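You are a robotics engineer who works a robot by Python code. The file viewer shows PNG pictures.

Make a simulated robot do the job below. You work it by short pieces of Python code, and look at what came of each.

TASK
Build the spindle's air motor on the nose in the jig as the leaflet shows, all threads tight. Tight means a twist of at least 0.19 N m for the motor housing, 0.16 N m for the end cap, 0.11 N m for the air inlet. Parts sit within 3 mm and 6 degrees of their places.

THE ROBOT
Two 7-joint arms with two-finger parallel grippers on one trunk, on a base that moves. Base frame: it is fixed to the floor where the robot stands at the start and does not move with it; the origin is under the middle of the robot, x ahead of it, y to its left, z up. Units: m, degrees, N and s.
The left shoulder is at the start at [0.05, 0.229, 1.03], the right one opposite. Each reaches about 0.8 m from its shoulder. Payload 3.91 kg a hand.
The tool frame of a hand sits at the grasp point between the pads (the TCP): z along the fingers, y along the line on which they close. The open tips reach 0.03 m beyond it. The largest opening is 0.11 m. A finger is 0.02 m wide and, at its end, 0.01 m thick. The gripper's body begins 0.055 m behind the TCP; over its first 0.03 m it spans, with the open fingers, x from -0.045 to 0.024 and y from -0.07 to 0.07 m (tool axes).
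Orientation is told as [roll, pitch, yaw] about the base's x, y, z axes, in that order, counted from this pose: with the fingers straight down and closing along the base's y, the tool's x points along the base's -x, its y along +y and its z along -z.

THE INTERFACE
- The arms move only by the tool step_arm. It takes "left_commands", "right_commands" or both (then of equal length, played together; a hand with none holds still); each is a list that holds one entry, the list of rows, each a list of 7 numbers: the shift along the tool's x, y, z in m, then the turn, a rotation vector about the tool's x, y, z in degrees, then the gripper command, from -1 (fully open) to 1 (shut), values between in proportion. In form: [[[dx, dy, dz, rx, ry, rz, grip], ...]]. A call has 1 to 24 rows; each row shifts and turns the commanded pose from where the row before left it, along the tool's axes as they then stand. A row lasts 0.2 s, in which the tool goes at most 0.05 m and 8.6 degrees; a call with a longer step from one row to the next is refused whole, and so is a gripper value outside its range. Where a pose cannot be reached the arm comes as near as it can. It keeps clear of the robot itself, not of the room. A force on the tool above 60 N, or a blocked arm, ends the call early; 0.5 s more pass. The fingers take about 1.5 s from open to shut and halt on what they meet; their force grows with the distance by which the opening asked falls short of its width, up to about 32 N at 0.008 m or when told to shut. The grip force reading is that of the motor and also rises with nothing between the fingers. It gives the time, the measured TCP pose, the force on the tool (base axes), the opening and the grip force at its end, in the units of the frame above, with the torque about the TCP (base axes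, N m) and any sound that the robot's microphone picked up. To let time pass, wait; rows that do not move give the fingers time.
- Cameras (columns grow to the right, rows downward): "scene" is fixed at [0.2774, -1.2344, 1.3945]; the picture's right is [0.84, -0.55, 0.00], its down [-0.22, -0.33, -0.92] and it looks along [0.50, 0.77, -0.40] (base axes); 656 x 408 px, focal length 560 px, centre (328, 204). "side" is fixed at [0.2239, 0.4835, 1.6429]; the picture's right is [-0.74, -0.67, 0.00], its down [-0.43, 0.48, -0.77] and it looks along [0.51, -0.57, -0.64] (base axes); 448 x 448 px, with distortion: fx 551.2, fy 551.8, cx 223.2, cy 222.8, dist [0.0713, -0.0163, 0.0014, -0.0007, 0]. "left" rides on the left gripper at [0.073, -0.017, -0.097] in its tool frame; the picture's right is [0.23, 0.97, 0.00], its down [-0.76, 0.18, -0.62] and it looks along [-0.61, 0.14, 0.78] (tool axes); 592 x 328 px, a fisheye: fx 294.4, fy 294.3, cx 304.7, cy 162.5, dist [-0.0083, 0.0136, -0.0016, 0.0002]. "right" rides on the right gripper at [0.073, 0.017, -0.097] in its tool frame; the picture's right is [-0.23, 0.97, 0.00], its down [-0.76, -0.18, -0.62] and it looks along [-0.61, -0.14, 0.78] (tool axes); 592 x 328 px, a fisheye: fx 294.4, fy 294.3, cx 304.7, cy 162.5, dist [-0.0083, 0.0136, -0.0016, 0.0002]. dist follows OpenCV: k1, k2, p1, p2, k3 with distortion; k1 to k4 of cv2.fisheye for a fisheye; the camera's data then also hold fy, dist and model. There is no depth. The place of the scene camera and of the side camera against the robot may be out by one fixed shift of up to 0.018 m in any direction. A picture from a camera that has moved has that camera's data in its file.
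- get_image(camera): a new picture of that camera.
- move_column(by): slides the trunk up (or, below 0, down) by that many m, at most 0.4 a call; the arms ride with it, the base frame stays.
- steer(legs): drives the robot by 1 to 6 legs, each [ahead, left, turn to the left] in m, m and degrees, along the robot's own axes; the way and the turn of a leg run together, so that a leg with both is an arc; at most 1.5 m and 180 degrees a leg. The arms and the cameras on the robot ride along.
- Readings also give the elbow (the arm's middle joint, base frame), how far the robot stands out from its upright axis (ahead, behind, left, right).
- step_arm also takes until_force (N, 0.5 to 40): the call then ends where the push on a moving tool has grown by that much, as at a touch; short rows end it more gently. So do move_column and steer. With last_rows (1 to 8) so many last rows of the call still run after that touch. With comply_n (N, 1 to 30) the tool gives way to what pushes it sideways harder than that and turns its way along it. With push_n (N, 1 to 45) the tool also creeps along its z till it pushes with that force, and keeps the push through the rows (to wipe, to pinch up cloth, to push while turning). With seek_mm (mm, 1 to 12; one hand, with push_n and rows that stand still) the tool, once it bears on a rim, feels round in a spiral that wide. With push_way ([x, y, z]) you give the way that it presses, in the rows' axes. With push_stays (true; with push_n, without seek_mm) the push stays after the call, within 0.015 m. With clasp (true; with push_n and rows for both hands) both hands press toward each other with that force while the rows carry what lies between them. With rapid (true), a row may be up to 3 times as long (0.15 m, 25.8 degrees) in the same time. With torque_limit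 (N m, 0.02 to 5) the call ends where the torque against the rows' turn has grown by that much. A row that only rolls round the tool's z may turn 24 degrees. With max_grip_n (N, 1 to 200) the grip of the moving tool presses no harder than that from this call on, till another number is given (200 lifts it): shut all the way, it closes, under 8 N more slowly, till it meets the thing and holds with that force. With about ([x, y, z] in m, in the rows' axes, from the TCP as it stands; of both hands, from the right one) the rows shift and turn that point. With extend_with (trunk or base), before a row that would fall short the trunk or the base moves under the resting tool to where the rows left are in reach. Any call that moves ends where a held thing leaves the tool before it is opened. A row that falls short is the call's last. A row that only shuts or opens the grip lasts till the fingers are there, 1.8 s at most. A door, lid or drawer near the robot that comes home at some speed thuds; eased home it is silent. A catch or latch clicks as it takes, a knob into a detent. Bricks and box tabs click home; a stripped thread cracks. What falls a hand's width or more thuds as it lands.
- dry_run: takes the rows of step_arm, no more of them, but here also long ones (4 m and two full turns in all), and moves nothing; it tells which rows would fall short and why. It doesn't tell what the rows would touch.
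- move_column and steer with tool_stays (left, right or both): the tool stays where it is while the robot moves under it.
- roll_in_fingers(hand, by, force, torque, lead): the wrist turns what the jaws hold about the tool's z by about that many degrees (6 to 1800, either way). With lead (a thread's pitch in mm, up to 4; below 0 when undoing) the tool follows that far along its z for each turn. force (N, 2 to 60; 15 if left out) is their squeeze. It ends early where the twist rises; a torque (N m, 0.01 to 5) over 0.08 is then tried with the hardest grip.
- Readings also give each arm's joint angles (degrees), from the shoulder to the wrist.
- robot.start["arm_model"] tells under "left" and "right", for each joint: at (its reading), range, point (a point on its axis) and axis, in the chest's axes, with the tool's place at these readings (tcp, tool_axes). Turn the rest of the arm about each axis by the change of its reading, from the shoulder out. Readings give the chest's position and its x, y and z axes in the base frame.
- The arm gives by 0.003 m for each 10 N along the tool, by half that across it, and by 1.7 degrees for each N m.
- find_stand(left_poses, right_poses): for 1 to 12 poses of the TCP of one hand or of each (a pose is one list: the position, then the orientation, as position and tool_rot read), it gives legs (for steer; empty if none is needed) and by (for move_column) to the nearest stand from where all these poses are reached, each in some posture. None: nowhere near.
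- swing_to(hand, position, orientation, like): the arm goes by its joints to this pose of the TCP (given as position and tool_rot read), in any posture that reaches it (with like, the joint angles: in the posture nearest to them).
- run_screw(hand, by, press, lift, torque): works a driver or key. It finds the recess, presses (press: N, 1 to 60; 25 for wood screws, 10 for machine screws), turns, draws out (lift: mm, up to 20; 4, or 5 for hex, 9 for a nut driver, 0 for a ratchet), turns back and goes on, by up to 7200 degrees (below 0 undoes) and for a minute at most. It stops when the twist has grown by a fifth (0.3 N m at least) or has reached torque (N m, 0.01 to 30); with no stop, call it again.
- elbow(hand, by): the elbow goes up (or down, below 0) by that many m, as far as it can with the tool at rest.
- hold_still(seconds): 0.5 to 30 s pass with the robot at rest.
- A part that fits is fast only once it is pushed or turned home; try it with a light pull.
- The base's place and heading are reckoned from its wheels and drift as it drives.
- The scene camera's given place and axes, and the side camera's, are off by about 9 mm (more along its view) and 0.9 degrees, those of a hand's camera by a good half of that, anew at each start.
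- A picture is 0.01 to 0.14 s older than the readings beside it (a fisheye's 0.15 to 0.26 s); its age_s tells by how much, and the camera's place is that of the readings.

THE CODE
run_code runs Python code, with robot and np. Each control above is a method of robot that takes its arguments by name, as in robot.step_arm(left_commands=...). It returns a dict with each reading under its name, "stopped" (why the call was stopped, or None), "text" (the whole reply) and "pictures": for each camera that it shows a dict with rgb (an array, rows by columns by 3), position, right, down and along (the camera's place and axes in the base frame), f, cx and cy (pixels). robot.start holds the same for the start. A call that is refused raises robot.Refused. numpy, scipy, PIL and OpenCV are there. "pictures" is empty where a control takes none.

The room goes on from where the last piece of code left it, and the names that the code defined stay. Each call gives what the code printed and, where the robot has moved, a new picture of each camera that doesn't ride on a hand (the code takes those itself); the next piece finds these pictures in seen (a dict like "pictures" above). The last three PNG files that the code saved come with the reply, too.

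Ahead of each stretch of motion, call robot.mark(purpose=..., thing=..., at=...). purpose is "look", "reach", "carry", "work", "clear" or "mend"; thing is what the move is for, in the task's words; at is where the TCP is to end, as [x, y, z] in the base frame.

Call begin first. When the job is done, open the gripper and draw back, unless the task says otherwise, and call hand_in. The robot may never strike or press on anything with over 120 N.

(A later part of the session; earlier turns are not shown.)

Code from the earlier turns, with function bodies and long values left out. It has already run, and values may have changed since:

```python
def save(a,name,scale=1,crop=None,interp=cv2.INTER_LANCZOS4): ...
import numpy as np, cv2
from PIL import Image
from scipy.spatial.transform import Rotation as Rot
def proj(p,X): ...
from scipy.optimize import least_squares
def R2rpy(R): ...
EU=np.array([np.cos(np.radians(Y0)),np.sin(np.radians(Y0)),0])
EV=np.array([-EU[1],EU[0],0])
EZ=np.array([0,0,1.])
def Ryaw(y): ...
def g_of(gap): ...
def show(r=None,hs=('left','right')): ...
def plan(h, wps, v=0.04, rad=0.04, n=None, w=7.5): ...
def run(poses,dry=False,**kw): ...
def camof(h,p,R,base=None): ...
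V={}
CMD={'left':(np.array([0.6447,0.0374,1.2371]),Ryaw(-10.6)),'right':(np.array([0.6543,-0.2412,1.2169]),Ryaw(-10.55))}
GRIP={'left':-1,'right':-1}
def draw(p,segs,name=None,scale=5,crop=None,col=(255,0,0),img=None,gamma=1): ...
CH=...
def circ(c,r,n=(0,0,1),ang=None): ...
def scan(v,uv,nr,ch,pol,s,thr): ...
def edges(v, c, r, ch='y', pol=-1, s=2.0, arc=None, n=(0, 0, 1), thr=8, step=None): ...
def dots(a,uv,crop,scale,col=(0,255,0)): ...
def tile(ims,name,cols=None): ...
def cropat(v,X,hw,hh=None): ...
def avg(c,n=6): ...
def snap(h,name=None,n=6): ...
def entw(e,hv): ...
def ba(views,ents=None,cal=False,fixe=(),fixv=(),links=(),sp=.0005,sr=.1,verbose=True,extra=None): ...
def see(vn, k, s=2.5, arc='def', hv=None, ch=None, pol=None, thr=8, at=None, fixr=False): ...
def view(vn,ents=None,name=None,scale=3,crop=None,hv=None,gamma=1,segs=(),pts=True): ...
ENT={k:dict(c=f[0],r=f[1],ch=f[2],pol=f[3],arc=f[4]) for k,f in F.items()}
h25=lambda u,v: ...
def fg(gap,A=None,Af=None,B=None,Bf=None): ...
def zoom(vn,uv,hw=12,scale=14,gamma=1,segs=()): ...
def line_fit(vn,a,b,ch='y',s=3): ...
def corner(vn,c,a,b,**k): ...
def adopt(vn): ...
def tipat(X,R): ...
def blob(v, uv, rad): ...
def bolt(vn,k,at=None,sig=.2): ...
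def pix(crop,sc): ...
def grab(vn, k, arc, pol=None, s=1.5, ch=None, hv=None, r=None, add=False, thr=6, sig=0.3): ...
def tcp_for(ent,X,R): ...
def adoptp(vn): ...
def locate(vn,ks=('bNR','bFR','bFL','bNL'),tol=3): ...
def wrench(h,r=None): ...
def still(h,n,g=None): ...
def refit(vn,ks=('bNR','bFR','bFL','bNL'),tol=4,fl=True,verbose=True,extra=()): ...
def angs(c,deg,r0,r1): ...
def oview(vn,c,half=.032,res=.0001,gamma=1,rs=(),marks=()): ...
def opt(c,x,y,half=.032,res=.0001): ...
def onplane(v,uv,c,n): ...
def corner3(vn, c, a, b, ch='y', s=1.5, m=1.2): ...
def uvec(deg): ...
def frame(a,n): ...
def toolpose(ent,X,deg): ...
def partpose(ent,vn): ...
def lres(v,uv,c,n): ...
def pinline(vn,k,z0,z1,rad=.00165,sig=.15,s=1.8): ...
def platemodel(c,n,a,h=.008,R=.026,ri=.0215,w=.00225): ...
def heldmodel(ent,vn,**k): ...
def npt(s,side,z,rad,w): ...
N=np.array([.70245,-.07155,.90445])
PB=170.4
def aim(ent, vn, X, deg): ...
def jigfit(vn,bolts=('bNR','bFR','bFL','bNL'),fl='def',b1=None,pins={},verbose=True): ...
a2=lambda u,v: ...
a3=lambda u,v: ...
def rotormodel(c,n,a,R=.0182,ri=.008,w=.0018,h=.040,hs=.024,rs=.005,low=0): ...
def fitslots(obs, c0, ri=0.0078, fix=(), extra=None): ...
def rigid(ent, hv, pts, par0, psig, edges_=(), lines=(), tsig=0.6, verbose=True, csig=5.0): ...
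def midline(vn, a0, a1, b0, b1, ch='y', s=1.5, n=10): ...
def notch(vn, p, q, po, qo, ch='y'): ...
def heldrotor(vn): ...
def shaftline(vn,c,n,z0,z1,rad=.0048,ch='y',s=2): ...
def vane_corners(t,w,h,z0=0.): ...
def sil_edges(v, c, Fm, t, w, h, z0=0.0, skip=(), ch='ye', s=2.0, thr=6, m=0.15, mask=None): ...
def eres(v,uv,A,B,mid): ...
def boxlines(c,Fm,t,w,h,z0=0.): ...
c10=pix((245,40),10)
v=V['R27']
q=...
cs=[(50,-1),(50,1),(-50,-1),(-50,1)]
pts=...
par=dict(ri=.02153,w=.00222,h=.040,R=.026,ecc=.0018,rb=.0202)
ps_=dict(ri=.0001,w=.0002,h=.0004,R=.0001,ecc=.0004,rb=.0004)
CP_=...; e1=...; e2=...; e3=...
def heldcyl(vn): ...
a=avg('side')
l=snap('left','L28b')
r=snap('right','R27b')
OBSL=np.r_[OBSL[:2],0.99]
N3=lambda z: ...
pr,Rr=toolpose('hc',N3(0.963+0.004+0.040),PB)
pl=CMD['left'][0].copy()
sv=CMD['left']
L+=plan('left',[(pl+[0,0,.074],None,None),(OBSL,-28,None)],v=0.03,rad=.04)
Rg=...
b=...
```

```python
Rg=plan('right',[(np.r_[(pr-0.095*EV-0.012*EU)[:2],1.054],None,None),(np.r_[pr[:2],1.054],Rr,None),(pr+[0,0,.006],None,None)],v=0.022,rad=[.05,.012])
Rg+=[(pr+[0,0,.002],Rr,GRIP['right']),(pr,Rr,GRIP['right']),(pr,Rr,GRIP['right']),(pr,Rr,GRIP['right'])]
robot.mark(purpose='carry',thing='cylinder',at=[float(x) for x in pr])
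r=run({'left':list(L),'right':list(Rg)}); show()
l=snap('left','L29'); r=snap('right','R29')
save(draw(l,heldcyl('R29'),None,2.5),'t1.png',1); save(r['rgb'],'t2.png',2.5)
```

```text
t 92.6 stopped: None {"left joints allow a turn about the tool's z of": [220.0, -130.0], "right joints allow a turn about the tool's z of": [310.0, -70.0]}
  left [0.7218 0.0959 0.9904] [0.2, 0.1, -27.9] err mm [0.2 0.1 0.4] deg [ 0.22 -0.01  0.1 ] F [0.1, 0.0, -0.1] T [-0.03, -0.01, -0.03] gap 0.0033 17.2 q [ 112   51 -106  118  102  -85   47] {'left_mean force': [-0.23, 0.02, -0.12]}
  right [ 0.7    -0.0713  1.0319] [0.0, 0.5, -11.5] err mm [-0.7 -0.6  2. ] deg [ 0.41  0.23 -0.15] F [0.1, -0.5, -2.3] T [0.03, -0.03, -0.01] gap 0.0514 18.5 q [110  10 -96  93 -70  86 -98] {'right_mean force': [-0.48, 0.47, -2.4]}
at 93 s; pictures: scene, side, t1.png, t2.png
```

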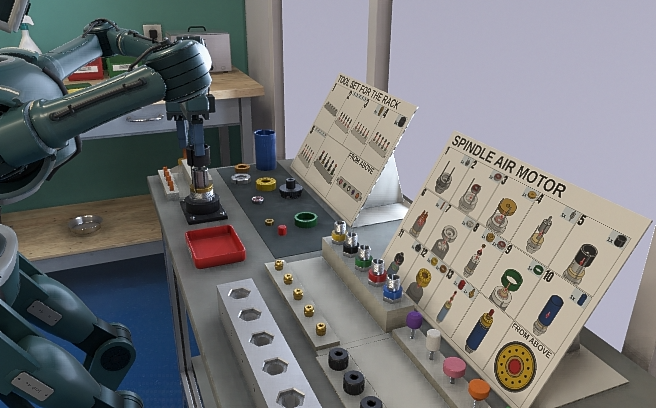

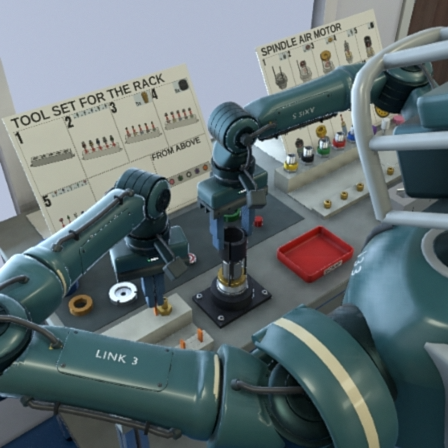

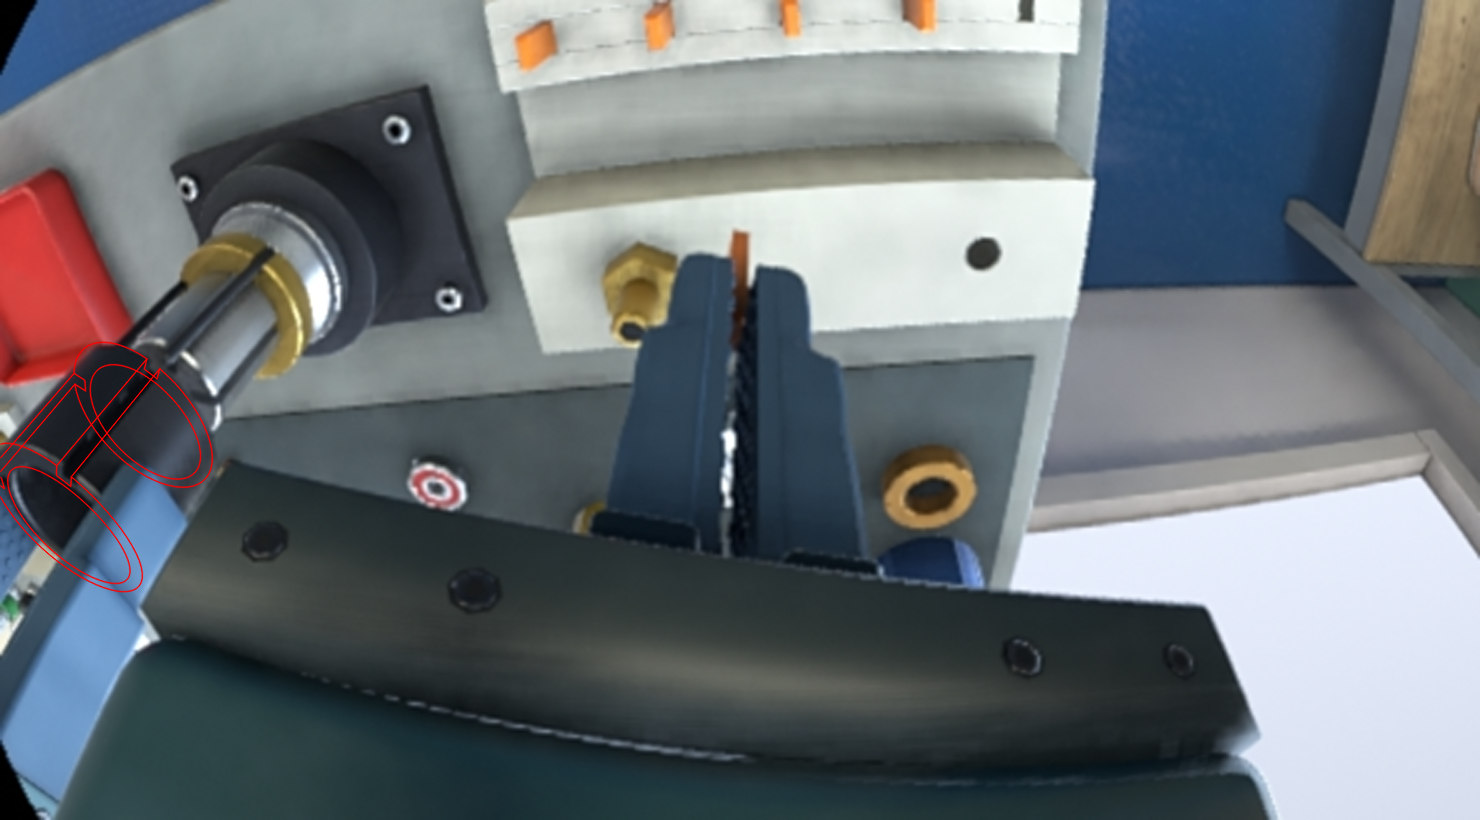

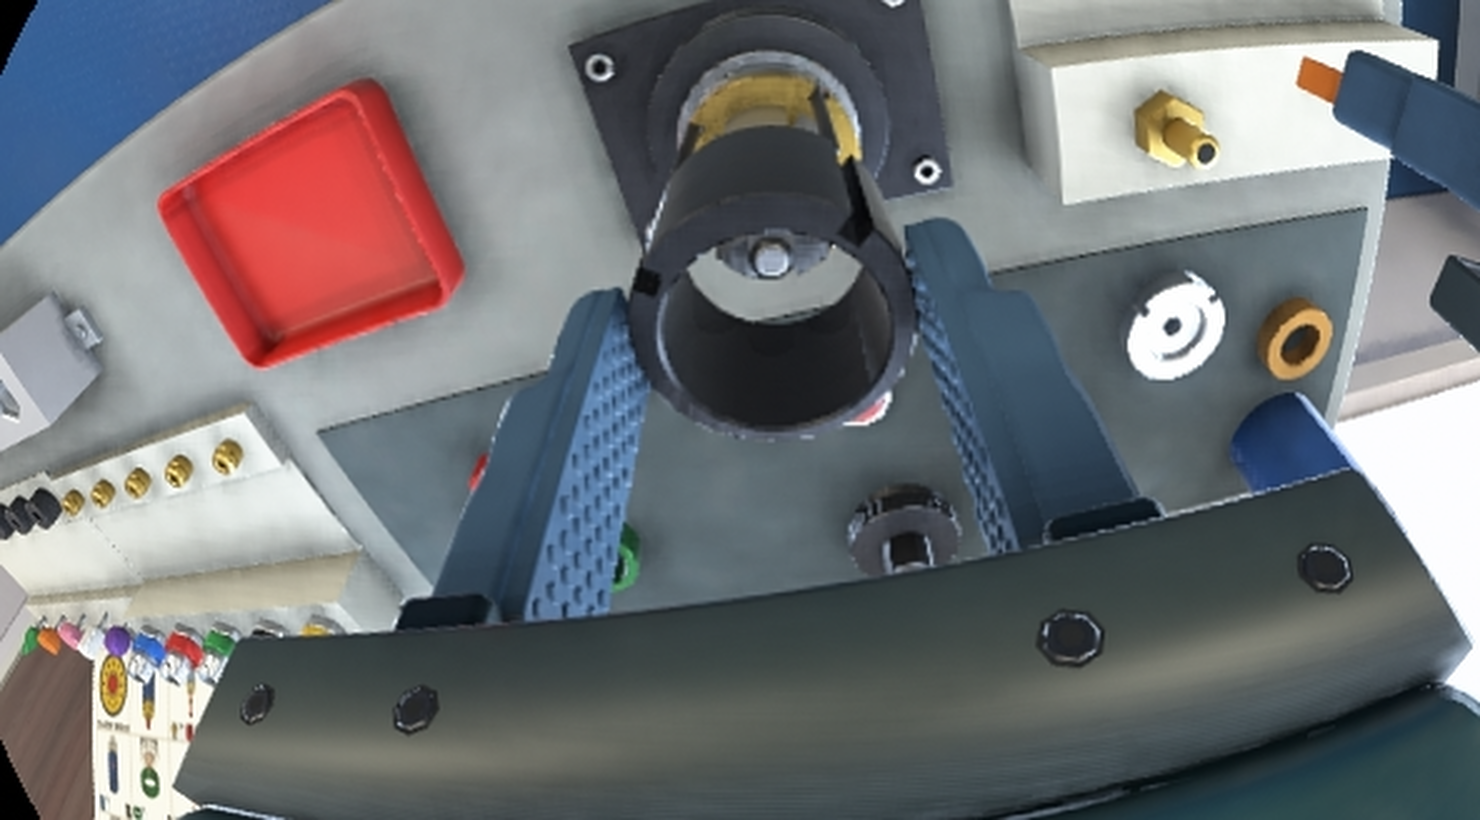

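```python
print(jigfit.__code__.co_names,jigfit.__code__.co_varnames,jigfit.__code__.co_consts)
jigfit('L29',('bNR','bFL','bNL'),None,None,{'B':(0.917,0.955)})
jigfit('R29',('bNR','bFL'),None,None,{'B':(0.917,0.945)})
print(partpose('hc','R29'))
cl=(0,90,130,240)
a=view('L29',None,None,7,cl,segs=heldcyl('R29'),gamma=.6); 
b=view('R29',None,None,6,(215,0,390,180),segs=heldcyl('R29'),gamma=.6)
save(a,'t1.png',1); save(b,'t2.png',1)
```

```text
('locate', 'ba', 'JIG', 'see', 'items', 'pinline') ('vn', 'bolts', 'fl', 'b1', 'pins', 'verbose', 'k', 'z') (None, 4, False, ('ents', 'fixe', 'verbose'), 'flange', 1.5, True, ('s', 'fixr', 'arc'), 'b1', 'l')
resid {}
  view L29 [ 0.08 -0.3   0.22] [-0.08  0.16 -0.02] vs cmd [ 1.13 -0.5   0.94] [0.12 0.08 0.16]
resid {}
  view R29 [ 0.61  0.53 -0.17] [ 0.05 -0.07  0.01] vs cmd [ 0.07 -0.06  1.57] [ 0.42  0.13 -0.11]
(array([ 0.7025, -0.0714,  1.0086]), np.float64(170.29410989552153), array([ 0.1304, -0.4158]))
at 93 s; pictures: t1.png, t2.png
```

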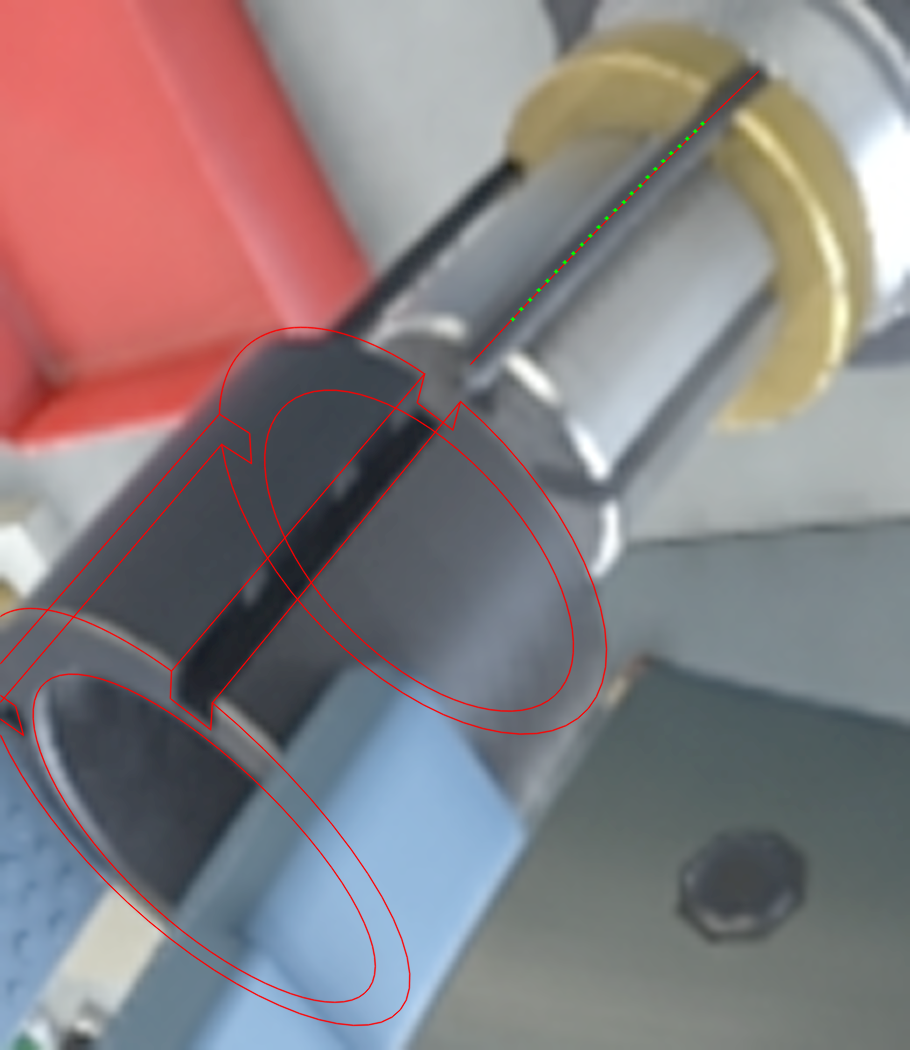

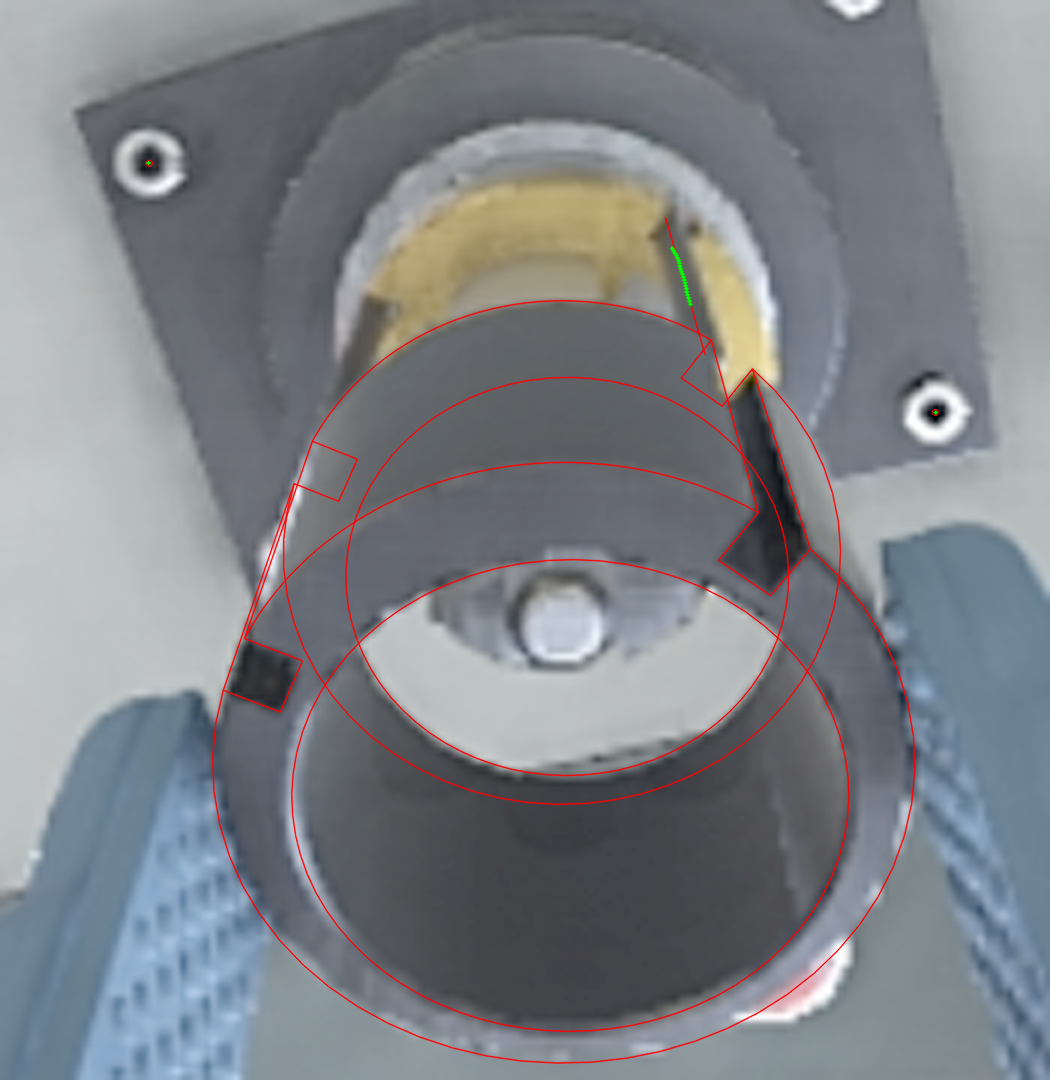

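```python
X=np.array([0.7026,-0.0714,0.963+0.040+0.002])
p1,R1=aim('hc','R29',X,PB)
g=GRIP['right']
zs=[0,-.002,-.004,-.007]+list(-np.arange(.012,.0471,.005))+[-.0495,-.0515,-.053]
robot.mark(purpose='carry',thing='cylinder',at=[float(p1[0]),float(p1[1]),float(p1[2]-.0505)])
r=run({'right':[(p1+[0,0,z],R1,g) for z in zs]},until_force=4); show(hs=['right'])
l=snap('left','L30'); r=snap('right','R30')
jigfit('R30',('bNR','bFL','bNL'),None,None,{})
print(partpose('hc','R30'))
save(view('L29' and 'L30',[],None,7,cl,segs=heldcyl('R30'),gamma=.6),'t1.png',1); save(view('R30',None,None,5,(180,0,420,190),segs=heldcyl('R30'),gamma=.6),'t2.png',1)
```

```text
t 96.3 stopped: stopped in row 15 (right hand): the force on the tool changed by as much as was asked; the commanded pose now lies on the row's line, as far along as the tool got {"right joints allow a turn about the tool's z of": [300.0, -70.0], 'stopped in row 15 (right hand)': "the force on the tool changed by as much as was asked; the commanded pose now lies on the row's line, as far along as the tool got"}
  right [ 0.701  -0.0719  0.9786] [-0.6, 0.1, -11.5] err mm [ 0.1 -1.3  3.7] deg [-0.25 -0.05 -0.15] F [0.8, 0.6, -2.0] T [0.01, -0.03, 0.0] gap 0.0514 18.2 q [ 105   10 -100   95  -75   82  -96] {}
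resid {}
  view R30 [-0.37  0.7  -0.63] [ 0.06  0.03 -0.01] vs cmd [ 0.14 -0.73  2.98] [-0.2   0.06 -0.14]
(array([ 0.7027, -0.0722,  0.955 ]), np.float64(170.25564938029572), array([0.0592, 0.2039]))
at 96 s; pictures: scene, side, t1.png, t2.png
```

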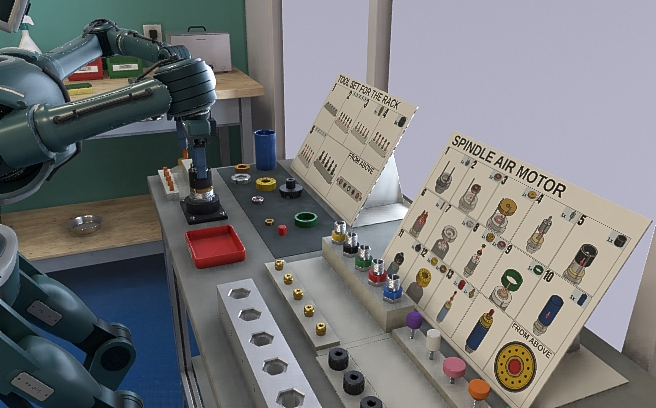

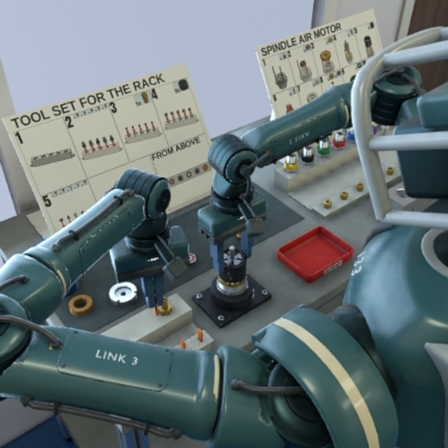

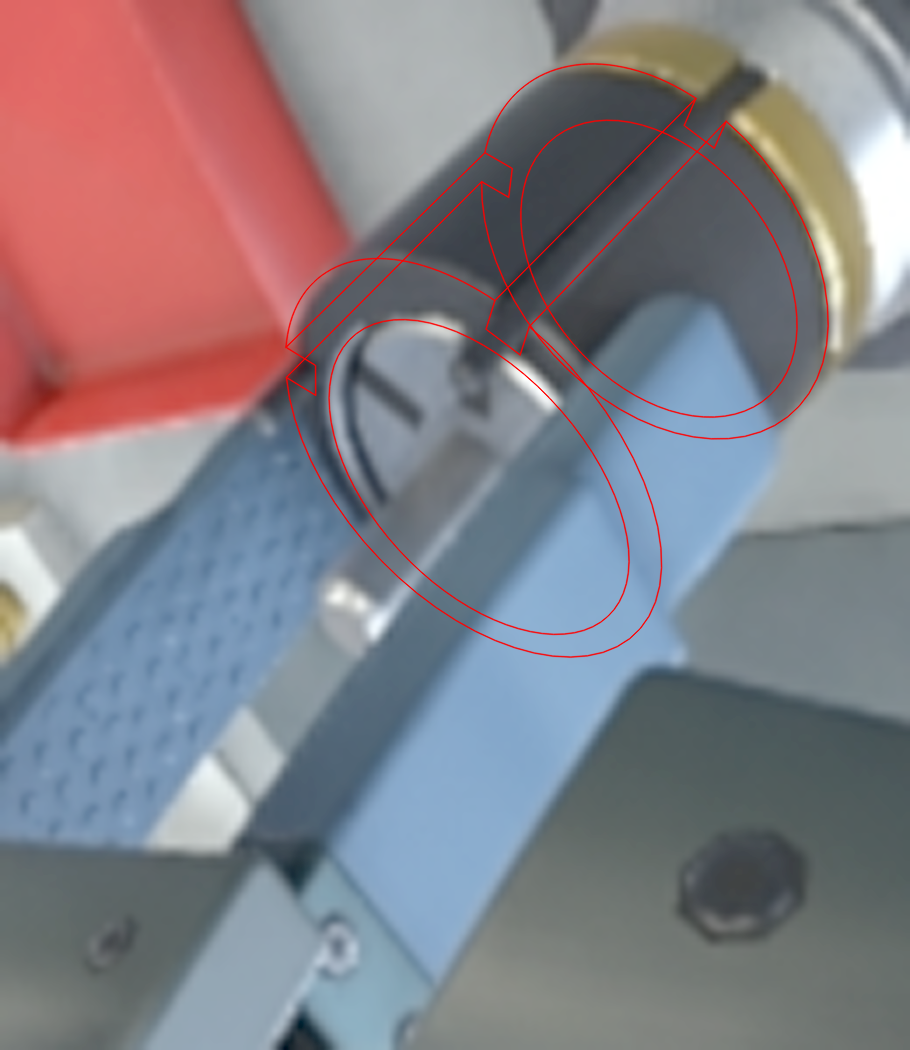

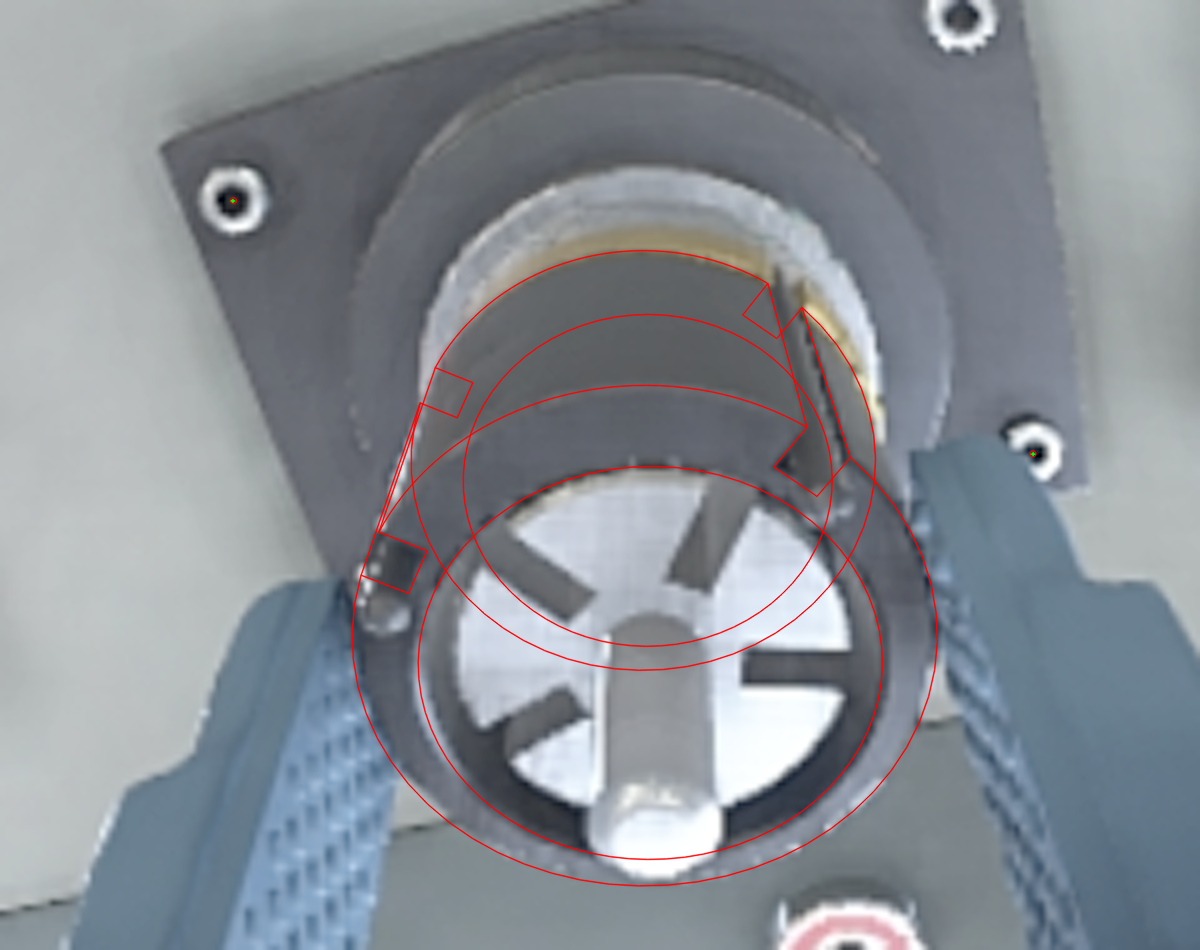

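```python
src='''
ROT=dict(c=np.array([0.7028,-0.0714,0.9546]),ang=350.,w=0.0021,ri=0.008,R=0.0177)
def slotpts(c,ang,k,side,rr,w):
    a=ang+72*k; return c+np.outer(rr,uvec(a))+side*w*uvec(a+90)
def rotlines(c=None,ang=None,w=None):
    c=ROT['c'] if c is None else c; ang=ROT['ang'] if ang is None else ang; w=w or ROT['w']; L=[circ(c,ROT['R'])]
    for k in range(5): L.append(np.r_[slotpts(c,ang,k,1,np.linspace(ROT['R'],ROT['ri'],4),w),slotpts(c,ang,k,-1,np.linspace(ROT['ri'],ROT['R'],4),w)])
    return L
def rotfit(obs,fixc=False,s=1.8,thr=6,store=True,rr=(.0095,.0162)):
    # obs: {view: slots}; fits the rotor's centre, angle and slot width to the slots' side edges
    c=ROT['c'].copy(); ang=ROT['ang']; w=ROT['w']
    for it in range(3):
        E=[]
        for vn,ks in obs.items():
            v=V[vn]
            for k in ks:
                for sd in(1,-1):
                    X=slotpts(c,ang,k,sd,np.linspace(*rr,7),w); uv=proj(v,X); t=proj(v,X+1e-4*uvec(ang+72*k))-uv; t/=np.linalg.norm(t,axis=1)[:,None]; nr=t[:,::-1]*[1,-1]
                    nr*=np.sign(np.sum(nr*(proj(v,X+sd*1e-4*uvec(ang+72*k+90))-uv),1))[:,None]
                    e,ok=scan(v,uv,nr,'y',1,s if it==0 else 1.2,thr)
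                    if ok.sum()>2: E.append((vn,k,sd,e[ok]))
        def f(x):
            r=[]
            for vn,k,sd,e in E:
                A,B=slotpts(c+np.r_[x[:2]*1e-3,0],ang+x[2],k,sd,np.array([.008,.017]),w+x[3]*1e-3); r.append(lres(V[vn],e,A,B-A))
            return np.concatenate(r+[x[:2]*(30 if fixc else .3)])
        so=least_squares(f,np.zeros(4),loss='cauchy',f_scale=.3); c=c+np.r_[so.x[:2]*1e-3,0]; ang+=so.x[2]; w+=so.x[3]*1e-3
    print('rotor',np.round(c*1e3,2),'ang',round(ang,2),'w',round(w*1e3,2),'n',len(so.fun),'rms',round(float(np.sqrt(np.median(so.fun**2))),2))
    if store: ROT['ang']=ang
    return c,ang,w,E
'''
open('lib9.py','w').write(src); exec(src)
c,ang,w,E=rotfit({'R30':[1,2,3,4]})
# groove / pin check: refit with the pin tips too
a=view('R30',[],None,9,(245,70,375,185),segs=rotlines(c,ang,w)+[ENT['pAt']['c'],ENT['pBt']['c'],circ(c+[0,0,.0245],.005)],gamma=.8)
for e in E: dots(a,e[3],(245,70,375,185),9)
save(a,'t1.png',1)
save(oview('R30',c,half=.03,res=.00006),'t2.png',1)
```

```text
rotor [703.09 -71.64 954.6 ] ang 349.76 w 2.17 n 58 rms 0.1
at 96 s; pictures: t1.png, t2.png
```

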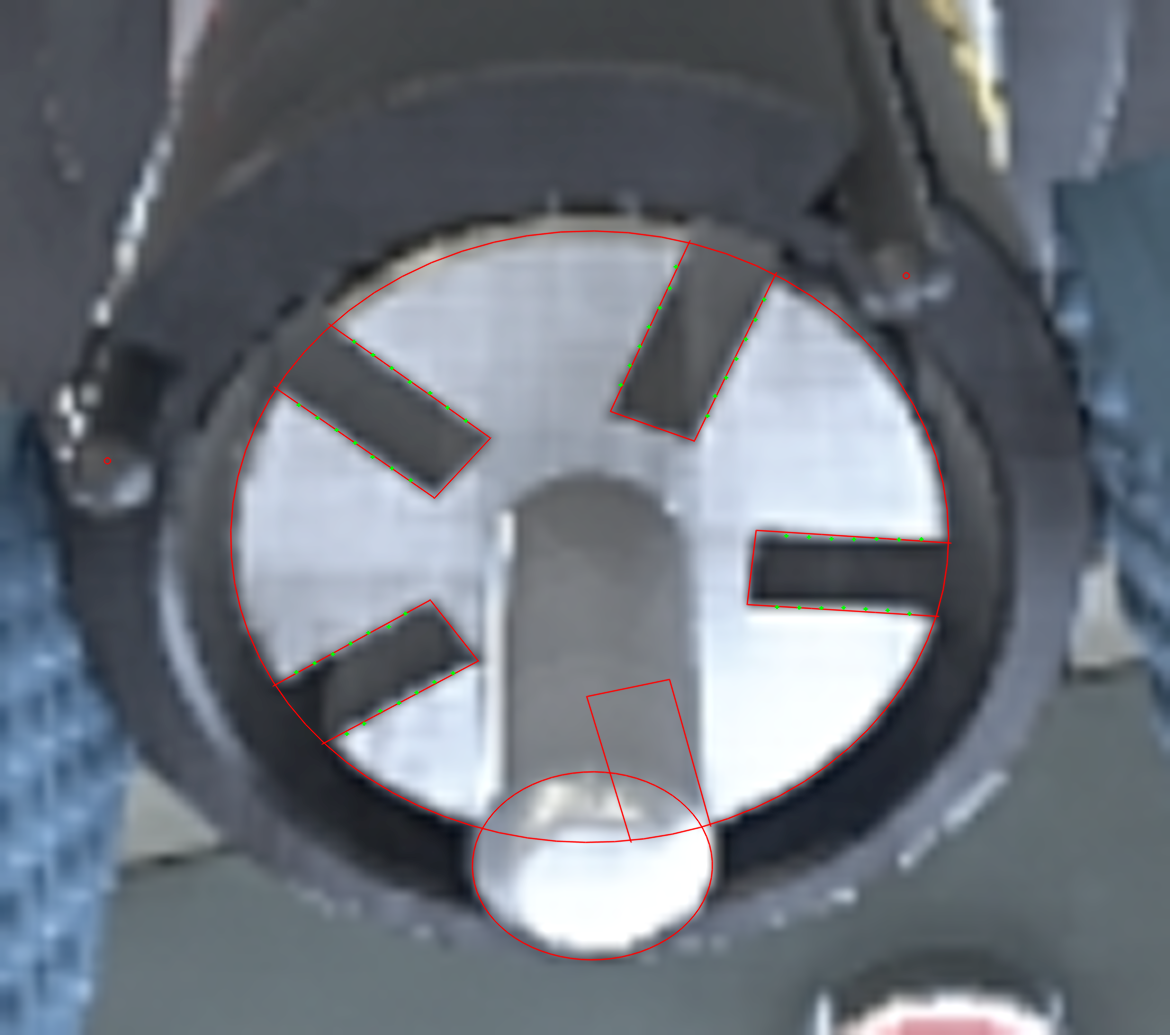

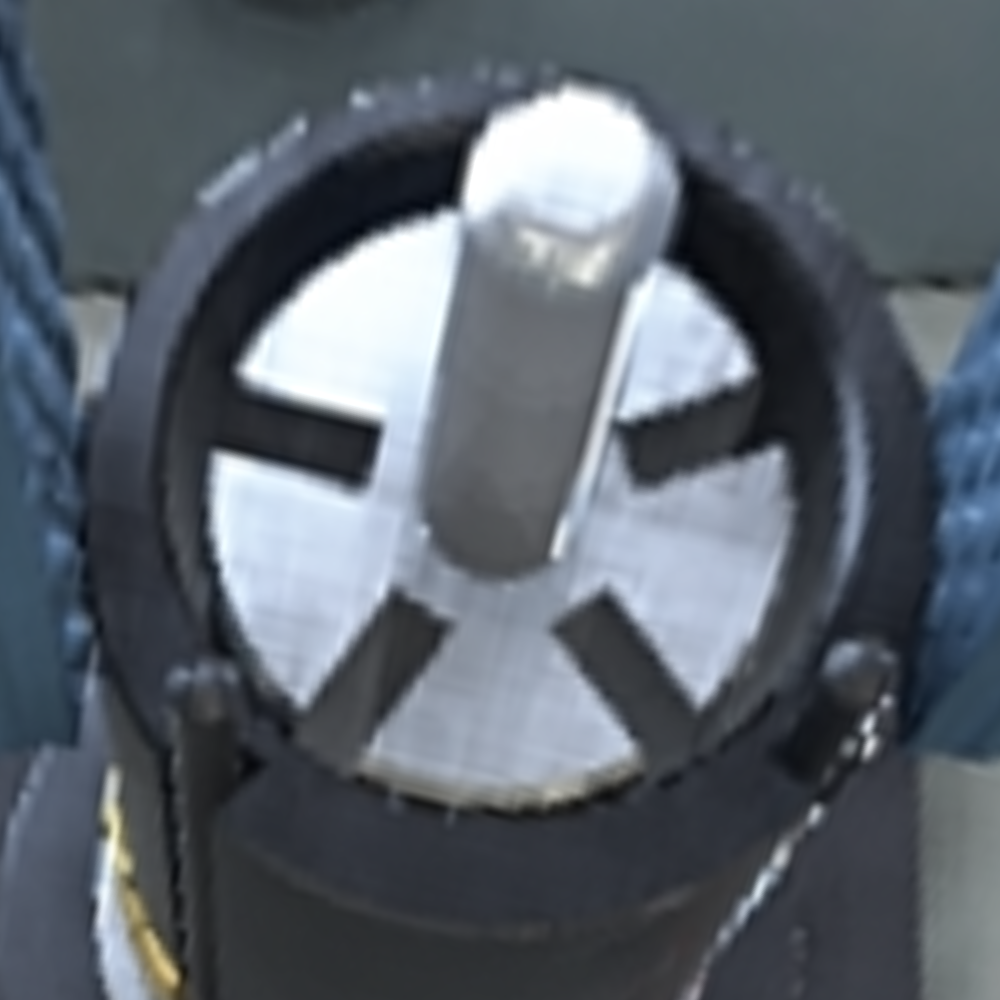

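```python
src='''
VD=dict(t=.0034,w=.009,h=.0395)
def vanew(hv):
    e=ENT['hv']; H=V[hv]; return H['tp']+H['tR']@e['c'],H['tR']@frame(e['a'],e['n'])
def heldvane(hv): c,Fm=vanew(hv); return boxlines(c,Fm,VD['t'],VD['w'],VD['h'])
def vanefit(pairs,frac=.3,free=(),sig=(1.,.25,.7,.3,1.5,.5),verbose=True,s=2.,thr=6,masks={}):
    # pairs: (view, view of the left hand at that time); fits the vane's pose in the tool to its lower outline
    e=ENT['hv']; c0=e['c'].copy(); F0=frame(e['a'],e['n']); d0=dict(VD); ks=list(free); x=np.zeros(6+len(ks))
    def un(x): return c0+x[:3]*1e-3,F0@Rot.from_rotvec(x[3:6],degrees=True).as_matrix(),{**d0,**{k:d0[k]+x[6+i]*1e-3 for i,k in enumerate(ks)}}
    for it in range(3):
        c,Fm,d=un(x); E=[]
        for vn,hv in pairs:
            H=V[hv]; cw=H['tp']+H['tR']@c; Fw=H['tR']@Fm; z0=-(frac[vn] if isinstance(frac,dict) else frac)*d0['h']
            for i,j,uv in sil_edges(V[vn],cw,Fw,d['t'],d['w'],d['h'],z0,skip=('top',),s=s if it==0 else 1.2,thr=thr,mask=masks.get(vn)): E.append((vn,hv,z0,i,j,uv))
        def f(x,split=False):
            c,Fm,d=un(x); r=[]
            for vn,hv,z0,i,j,uv in E:
                H=V[hv]; X=(vane_corners(d['t'],d['w'],d['h'],z0)@Fm.T+c)@H['tR'].T+H['tp']; r.append(eres(V[vn],uv,X[i],X[j],X.mean(0))/.15/np.sqrt(max(1,len(uv)/2)))
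            return r if split else np.concatenate(r+[x[:6]/np.array(sig),x[6:]/.5])
        so=least_squares(f,x,loss='soft_l1'); x=so.x
    c,Fm,d=un(x); e['c'],e['a'],e['n']=c,Fm[:,0],Fm[:,2]; VD.update(d)
    if verbose: print('vane top',np.round(c*1e3,2),'foot',np.round((c-Fm[:,2]*d['h'])*1e3,2),'dx',np.round(x,2),'sd',np.round(np.sqrt(np.diag(np.linalg.inv(so.jac.T@so.jac))),2),'res',[(o[0],round(float(q.mean()*.15*np.sqrt(max(1,len(q)/2))),2)) for o,q in zip(E,f(x,True))])
    return E
def vshow(vn,hv,E=(),hw=22,sc=14,segs=(),gamma=1,hh=None):
    c,Fm=vanew(hv); cr=cropat(V[vn],c-Fm[:,2]*VD['h']*.85,hw,hh); a=draw(V[vn],heldvane(hv)+list(segs),None,sc,cr,gamma=gamma)
    for o in E:
        if o[0]==vn: dots(a,o[5],cr,sc)
    return a
'''
open('lib10.py','w').write(src); exec(src)
ENT['hv']=dict(hand='left',c=np.array([-.0036,0,.024]),n=np.array([0,0,-1.]),a=np.array([1.,0,0]),r=None)
jigfit('L30',('bNR','bFL','bNL'),None,None,{})
E=vanefit([('L29','L29'),('R29','L29'),('R30','L30')],frac={'L29':.6,'R29':.4,'R30':.4},s=3)
tile([vshow('L29','L29',E),vshow('R29','L29',E),vshow('R30','L30',E)],'t1.png'); save(np.array(Image.open('t1.png')),'t1.png',1)
```

```text
resid {}
  view L30 [-0.23 -0.12  0.32] [-0.02  0.02 -0.03] vs cmd [ 0.66 -0.21  0.98] [ 0.18 -0.05  0.15]
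vane top [-3.34  0.28 23.14] foot [-3.87  0.38 62.64] dx [ 0.26  0.28 -0.86 -0.14  0.77  0.94] sd [0.31 0.19 0.14 0.28 0.56 0.99] res [('L29', 0.03), ('L29', -0.1), ('L29', 0.05), ('R29', -0.05), ('R29', -0.35), ('R29', 0.8), ('R30', 0.9), ('R30', 0.25), ('R30', 0.42)]
at 96 s; pictures: t1.png
```

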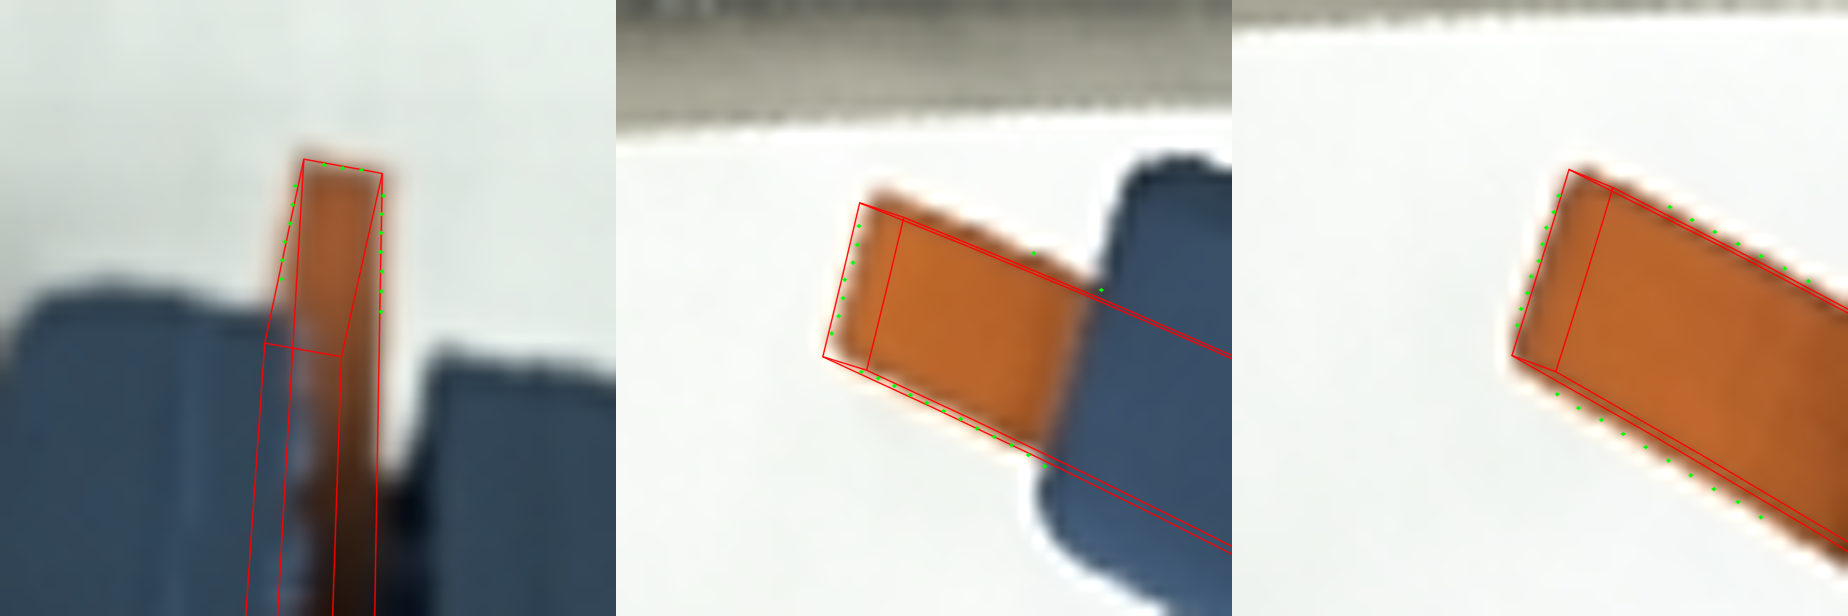

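```python
CH['nb']=lambda a:-a[...,2]; CH['ny']=lambda a:-CH['y'](a)
_se=sil_edges
for ch in('ye','nb','ny'):
    sil_edges=lambda *a,_ch=ch,**k:_se(*a,ch=_ch,**k)
    VD.update(t=.0034,w=.009,h=.0395); ENT['hv']=dict(hand='left',c=np.array([-.0036,0,.024]),n=np.array([0,0,-1.]),a=np.array([1.,0,0]),r=None)
    E=vanefit([('L29','L29'),('L30','L30'),('R29','L29'),('R30','L30')],frac={'L29':.6,'L30':.6,'R29':.55,'R30':.45},s=3,free=('w','t')); print(ch,VD)
sil_edges=_se
```

```text
vane top [-2.36  0.19 22.96] foot [-4.15  0.33 62.42] dx [ 1.24  0.19 -1.04 -0.2   2.59  0.57  0.73 -0.01] sd [0.43 0.19 0.15 0.29 0.75 0.81 0.13 0.09] res [('L29', -0.03), ('L29', -0.18), ('L29', 0.0), ('L30', -0.07), ('L30', -0.11), ('L30', 0.0), ('R29', -0.55), ('R29', -0.26), ('R29', 0.77), ('R30', 0.46), ('R30', 0.41), ('R30', -0.0)]
ye {'t': np.float64(0.003388964115504177), 'w': np.float64(0.00972967361072059), 'h': 0.0395}
vane top [-2.82  0.17 22.88] foot [-4.01  0.3  62.37] dx [ 0.78  0.17 -1.12 -0.19  1.73  0.41  0.7  -0.01] sd [0.42 0.18 0.16 0.29 0.74 0.67 0.14 0.09] res [('L29', -0.11), ('L29', -0.15), ('L29', 0.0), ('L30', 0.06), ('L30', -0.15), ('L30', 0.0), ('R29', -0.63), ('R29', -0.33), ('R29', 0.73), ('R30', 0.42), ('R30', 0.46), ('R30', -0.03)]
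nb {'t': np.float64(0.0033924262048418098), 'w': np.float64(0.009701161814420435), 'h': 0.0395}
vane top [-2.88  0.16 22.85] foot [-3.99  0.29 62.33] dx [ 0.72  0.16 -1.15 -0.18  1.6   0.3   0.7   0.02] sd [0.42 0.18 0.17 0.28 0.74 0.59 0.14 0.09] res [('L29', -0.13), ('L29', -0.14), ('L29', 0.0), ('L30', 0.1), ('L30', -0.17), ('L30', 0.0), ('R29', -0.62), ('R29', -0.36), ('R29', 0.73), ('R30', 0.41), ('R30', 0.48), ('R30', -0.03)]
ny {'t': np.float64(0.003415195855135867), 'w': np.float64(0.009696750120289864), 'h': 0.0395}
at 96 s; pictures: none, as the robot has not moved
```

```python
VD.update(t=.0034,w=.0096,h=.0395); ENT['hv']=dict(hand='left',c=np.array([-.0036,0,.0235]),n=np.array([0,0,-1.]),a=np.array([1.,0,0]),r=None)
E=vanefit([('L29','L29'),('L30','L30'),('R29','L29'),('R30','L30')],frac={'L29':.6,'L30':.6,'R29':.55,'R30':.45},s=3,sig=(.7,.25,.7,.3,1.,.4))
for du,dv,z,yaw in[(-.012,-.168,.985,5),(-.012,-.168,1.02,5),(-.012,-.168,1.0,10),(0.01,-.168,1.01,5),(0.02,-.168,1.02,5),(0.02,-.168,1.02,15),(0.03,-.168,1.02,20),(0.03,-.168,1.0,20)]:
    p=N3(z)+du*EU+dv*EV; c=camof('right',p,Ryaw(yaw),V['R30'])
    print((du,dv,z,yaw),round(np.linalg.norm(c['position']-ROT['c']),3),[tuple(np.round(proj(c,X)).astype(int).tolist()) for X in(ROT['c'],N3(.98),N3(1.0),ENT['bNR']['c'],ENT['bFR']['c'],ENT['bNL']['c'])])
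```

```text
vane top [-2.9   0.2  22.88] foot [-4.01  0.32 62.36] dx [ 0.7   0.2  -0.62 -0.16  1.62  0.4 ] sd [0.39 0.16 0.15 0.26 0.68 0.56] res [('L29', -0.03), ('L29', -0.18), ('L29', 0.01), ('L30', -0.05), ('L30', -0.14), ('L30', 0.01), ('R29', -0.5), ('R29', -0.22), ('R29', 0.86), ('R30', 0.54), ('R30', 0.46), ('R30', 0.07)]
(-0.012, -0.168, 0.985, 5) 0.223 [(558, 155), (580, 180), (597, 202), (456, 47), (437, 121), (545, 68)]
(-0.012, -0.168, 1.02, 5) 0.244 [(531, 127), (550, 147), (567, 164), (439, 36), (424, 103), (524, 55)]
(-0.012, -0.168, 1.0, 10) 0.236 [(536, 159), (555, 182), (571, 202), (447, 53), (424, 121), (530, 80)]
(0.01, -0.168, 1.01, 5) 0.231 [(550, 108), (572, 127), (592, 146), (448, 15), (433, 86), (536, 38)]
(0.02, -0.168, 1.02, 5) 0.235 [(547, 89), (569, 106), (589, 123), (445, 2), (431, 72), (532, 26)]
(0.02, -0.168, 1.02, 15) 0.243 [(533, 125), (553, 144), (569, 161), (448, 26), (423, 91), (526, 62)]
(0.03, -0.168, 1.02, 20) 0.246 [(532, 130), (551, 150), (567, 168), (453, 28), (422, 91), (525, 71)]
(0.03, -0.168, 1.0, 20) 0.234 [(546, 146), (567, 168), (584, 188), (463, 33), (429, 100), (536, 79)]
at 96 s; pictures: none, as the robot has not moved
```

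```python
adopt('R30'); adopt('L30')
OBSR=N3(1.02)-0.012*EU-0.168*EV
RV=.0135
def vanepose(k,sgn,zfoot,c=None):
    # sgn +1: the tool's x points outward along the slot
    a=ROT['ang']+72*k; c=ROT['c'] if c is None else c; e=ENT['hv']
    yaw=((a-180 if sgn>0 else a)+180)%360-180; Rw=Ryaw(yaw)
    Fm=frame(e['a'],e['n']); R=frame(Rw[:,0],EZ)@Fm.T
    return np.r_[(c+RV*uvec(a))[:2],zfoot]-R@(e['c']-e['n']*VD['h']),R
def chain(h,*parts):
    sv=CMD[h],GRIP[h]; out=[]
    for pt in parts:
        out+=pt(); CMD[h]=out[-1][:2]; GRIP[h]=out[-1][2]
    CMD[h],GRIP[h]=sv; return out
ROT['c']=np.array([0.7029,-0.0715,0.9546])
pv,Rv=vanepose(3,1,0.9576); print(pv,R2rpy(Rv))
pr=CMD['right'][0].copy()
Rg=chain('right',lambda:still('right',3,g_of(.064)),lambda:plan('right',[(np.r_[pr[:2],1.025],None,None),(OBSR,5,.044)],v=.03,rad=.012))
L=chain('left',lambda:still('left',5),lambda:plan('left',[(np.r_[(pv+.09*EV)[:2],1.053],0,None),(np.r_[pv[:2],1.053],Rv,None),(pv+[0,0,.005],None,None)],v=.022,rad=[.05,.008]))
L+=[(pv+[0,0,.0015],Rv,GRIP['left'])]+[(pv,Rv,GRIP['left'])]*3
for i,(p,R,g) in enumerate(L):
    q=Rg[min(i,len(Rg)-1)]; b=p+R@(ENT['hv']['c']-ENT['hv']['n']*VD['h'])
    print(i,'sep',round(np.linalg.norm((p-q[0])[:2]),3),'foot r',round(np.linalg.norm(b[:2]-N[:2])*1e3,1),round(b[2],4),'| right',np.round(q[0]-N3(0),3),round(q[2],2))
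run({'left':list(L),'right':list(Rg)},dry=True)
```

```text
[ 0.6888 -0.0785  1.0201] [-0.1635  1.6214 25.3568]
Traceback (most recent call last):
  File "code77", line 18, in <module>
    Rg=chain('right',lambda:still('right',3,g_of(.064)),lambda:plan('right',[(np.r_[pr[:2],1.025],None,None),(OBSR,5,.044)],v=.03,rad=.012))
  File "code77", line 13, in chain
    out+=pt(); CMD[h]=out[-1][:2]; GRIP[h]=out[-1][2]
         ~~^^
  File "code77", line 18, in <lambda>
    Rg=chain('right',lambda:still('right',3,g_of(.064)),lambda:plan('right',[(np.r_[pr[:2],1.025],None,None),(OBSR,5,.044)],v=.03,rad=.012))
                                                               ~~~~^^^^^^^^^^^^^^^^^^^^^^^^^^^^^^^^^^^^^^^^^^^^^^^^^^^^^^^^^^^^^^^^^^^^^^^^
ValueError: could not convert string to float: 'r'
at 96 s; pictures: none, as the robot has not moved
```

```python
print(GRIP); GRIP['right']=g; print(GRIP); adopt('R30'); adopt('L30')
def rest(h,n,g=None): return [(CMD[h][0],CMD[h][1],GRIP[h] if g is None else g)]*n
def chain(h,*parts):
    sv=CMD[h],GRIP[h]; out=[]
    try:
        for pt in parts:
            out+=pt(); CMD[h]=out[-1][:2]; GRIP[h]=out[-1][2]
    finally: CMD[h],GRIP[h]=sv
    return out
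Rg=chain('right',lambda:rest('right',3,g_of(.064)),lambda:plan('right',[(np.r_[pr[:2],1.027],None,None),(OBSR,5,None)],v=.03,rad=.008))
L=chain('left',lambda:rest('left',6),lambda:plan('left',[(np.r_[(pv+.09*EV)[:2],1.053],0,None),(np.r_[pv[:2],1.053],Rv,None),(pv+[0,0,.005],None,None)],v=.022,rad=[.05,.008]))
L+=[(pv+[0,0,.0015],Rv,GRIP['left'])]+[(pv,Rv,GRIP['left'])]*3
for i,(p,R,g_) in enumerate(L):
    q=Rg[min(i,len(Rg)-1)]; b=p+R@(ENT['hv']['c']-ENT['hv']['n']*VD['h'])
    print(i,'sep',round(np.linalg.norm((p-q[0])[:2]),3),'foot r',round(np.linalg.norm(b[:2]-N[:2])*1e3,1),round(b[2],4),'| right',np.round(q[0]-N3(0),3),round(q[2],2))
run({'left':list(L),'right':list(Rg)},dry=True)
```

```text
{'left': 1.0, 'right': 'g'}
{'left': 1.0, 'right': 1.0}
0 sep 0.168 foot r 167.4 0.9286 | right [-0.001  0.     0.978] -0.16
1 sep 0.168 foot r 167.4 0.9286 | right [-0.001  0.     0.978] -0.16
2 sep 0.168 foot r 167.4 0.9286 | right [-0.001  0.     0.978] -0.16
3 sep 0.168 foot r 167.4 0.9286 | right [-0.001  0.     0.993] -0.16
4 sep 0.168 foot r 167.4 0.9286 | right [-0.001  0.     1.021] -0.16
5 sep 0.193 foot r 167.4 0.9286 | right [-0.008 -0.024  1.026] -0.16
6 sep 0.211 foot r 158.2 0.9353 | right [-0.014 -0.051  1.025] -0.16
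7 sep 0.222 foot r 141.7 0.9473 | right [-0.021 -0.078  1.024] -0.16
8 sep 0.233 foot r 125.1 0.9593 | right [-0.028 -0.105  1.022] -0.16
9 sep 0.243 foot r 108.2 0.9707 | right [-0.035 -0.132  1.021] -0.16
10 sep 0.246 foot r 90.1 0.9799 | right [-0.04  -0.153  1.02 ] -0.16
11 sep 0.237 foot r 70.8 0.9864 | right [-0.043 -0.163  1.02 ] -0.16
12 sep 0.217 foot r 50.8 0.99 | right [-0.043 -0.163  1.02 ] -0.16
13 sep 0.196 foot r 30.9 0.9906 | right [-0.043 -0.163  1.02 ] -0.16
14 sep 0.175 foot r 13.3 0.9906 | right [-0.043 -0.163  1.02 ] -0.16
15 sep 0.159 foot r 12.7 0.9865 | right [-0.043 -0.163  1.02 ] -0.16
16 sep 0.159 foot r 13.1 0.9706 | right [-0.043 -0.163  1.02 ] -0.16
17 sep 0.159 foot r 13.1 0.9626 | right [-0.043 -0.163  1.02 ] -0.16
18 sep 0.159 foot r 13.1 0.9591 | right [-0.043 -0.163  1.02 ] -0.16
19 sep 0.159 foot r 13.1 0.9576 | right [-0.043 -0.163  1.02 ] -0.16
20 sep 0.159 foot r 13.1 0.9576 | right [-0.043 -0.163  1.02 ] -0.16
21 sep 0.159 foot r 13.1 0.9576 | right [-0.043 -0.163  1.02 ] -0.16
every row is in reach
at 96 s; pictures: scene, side
```

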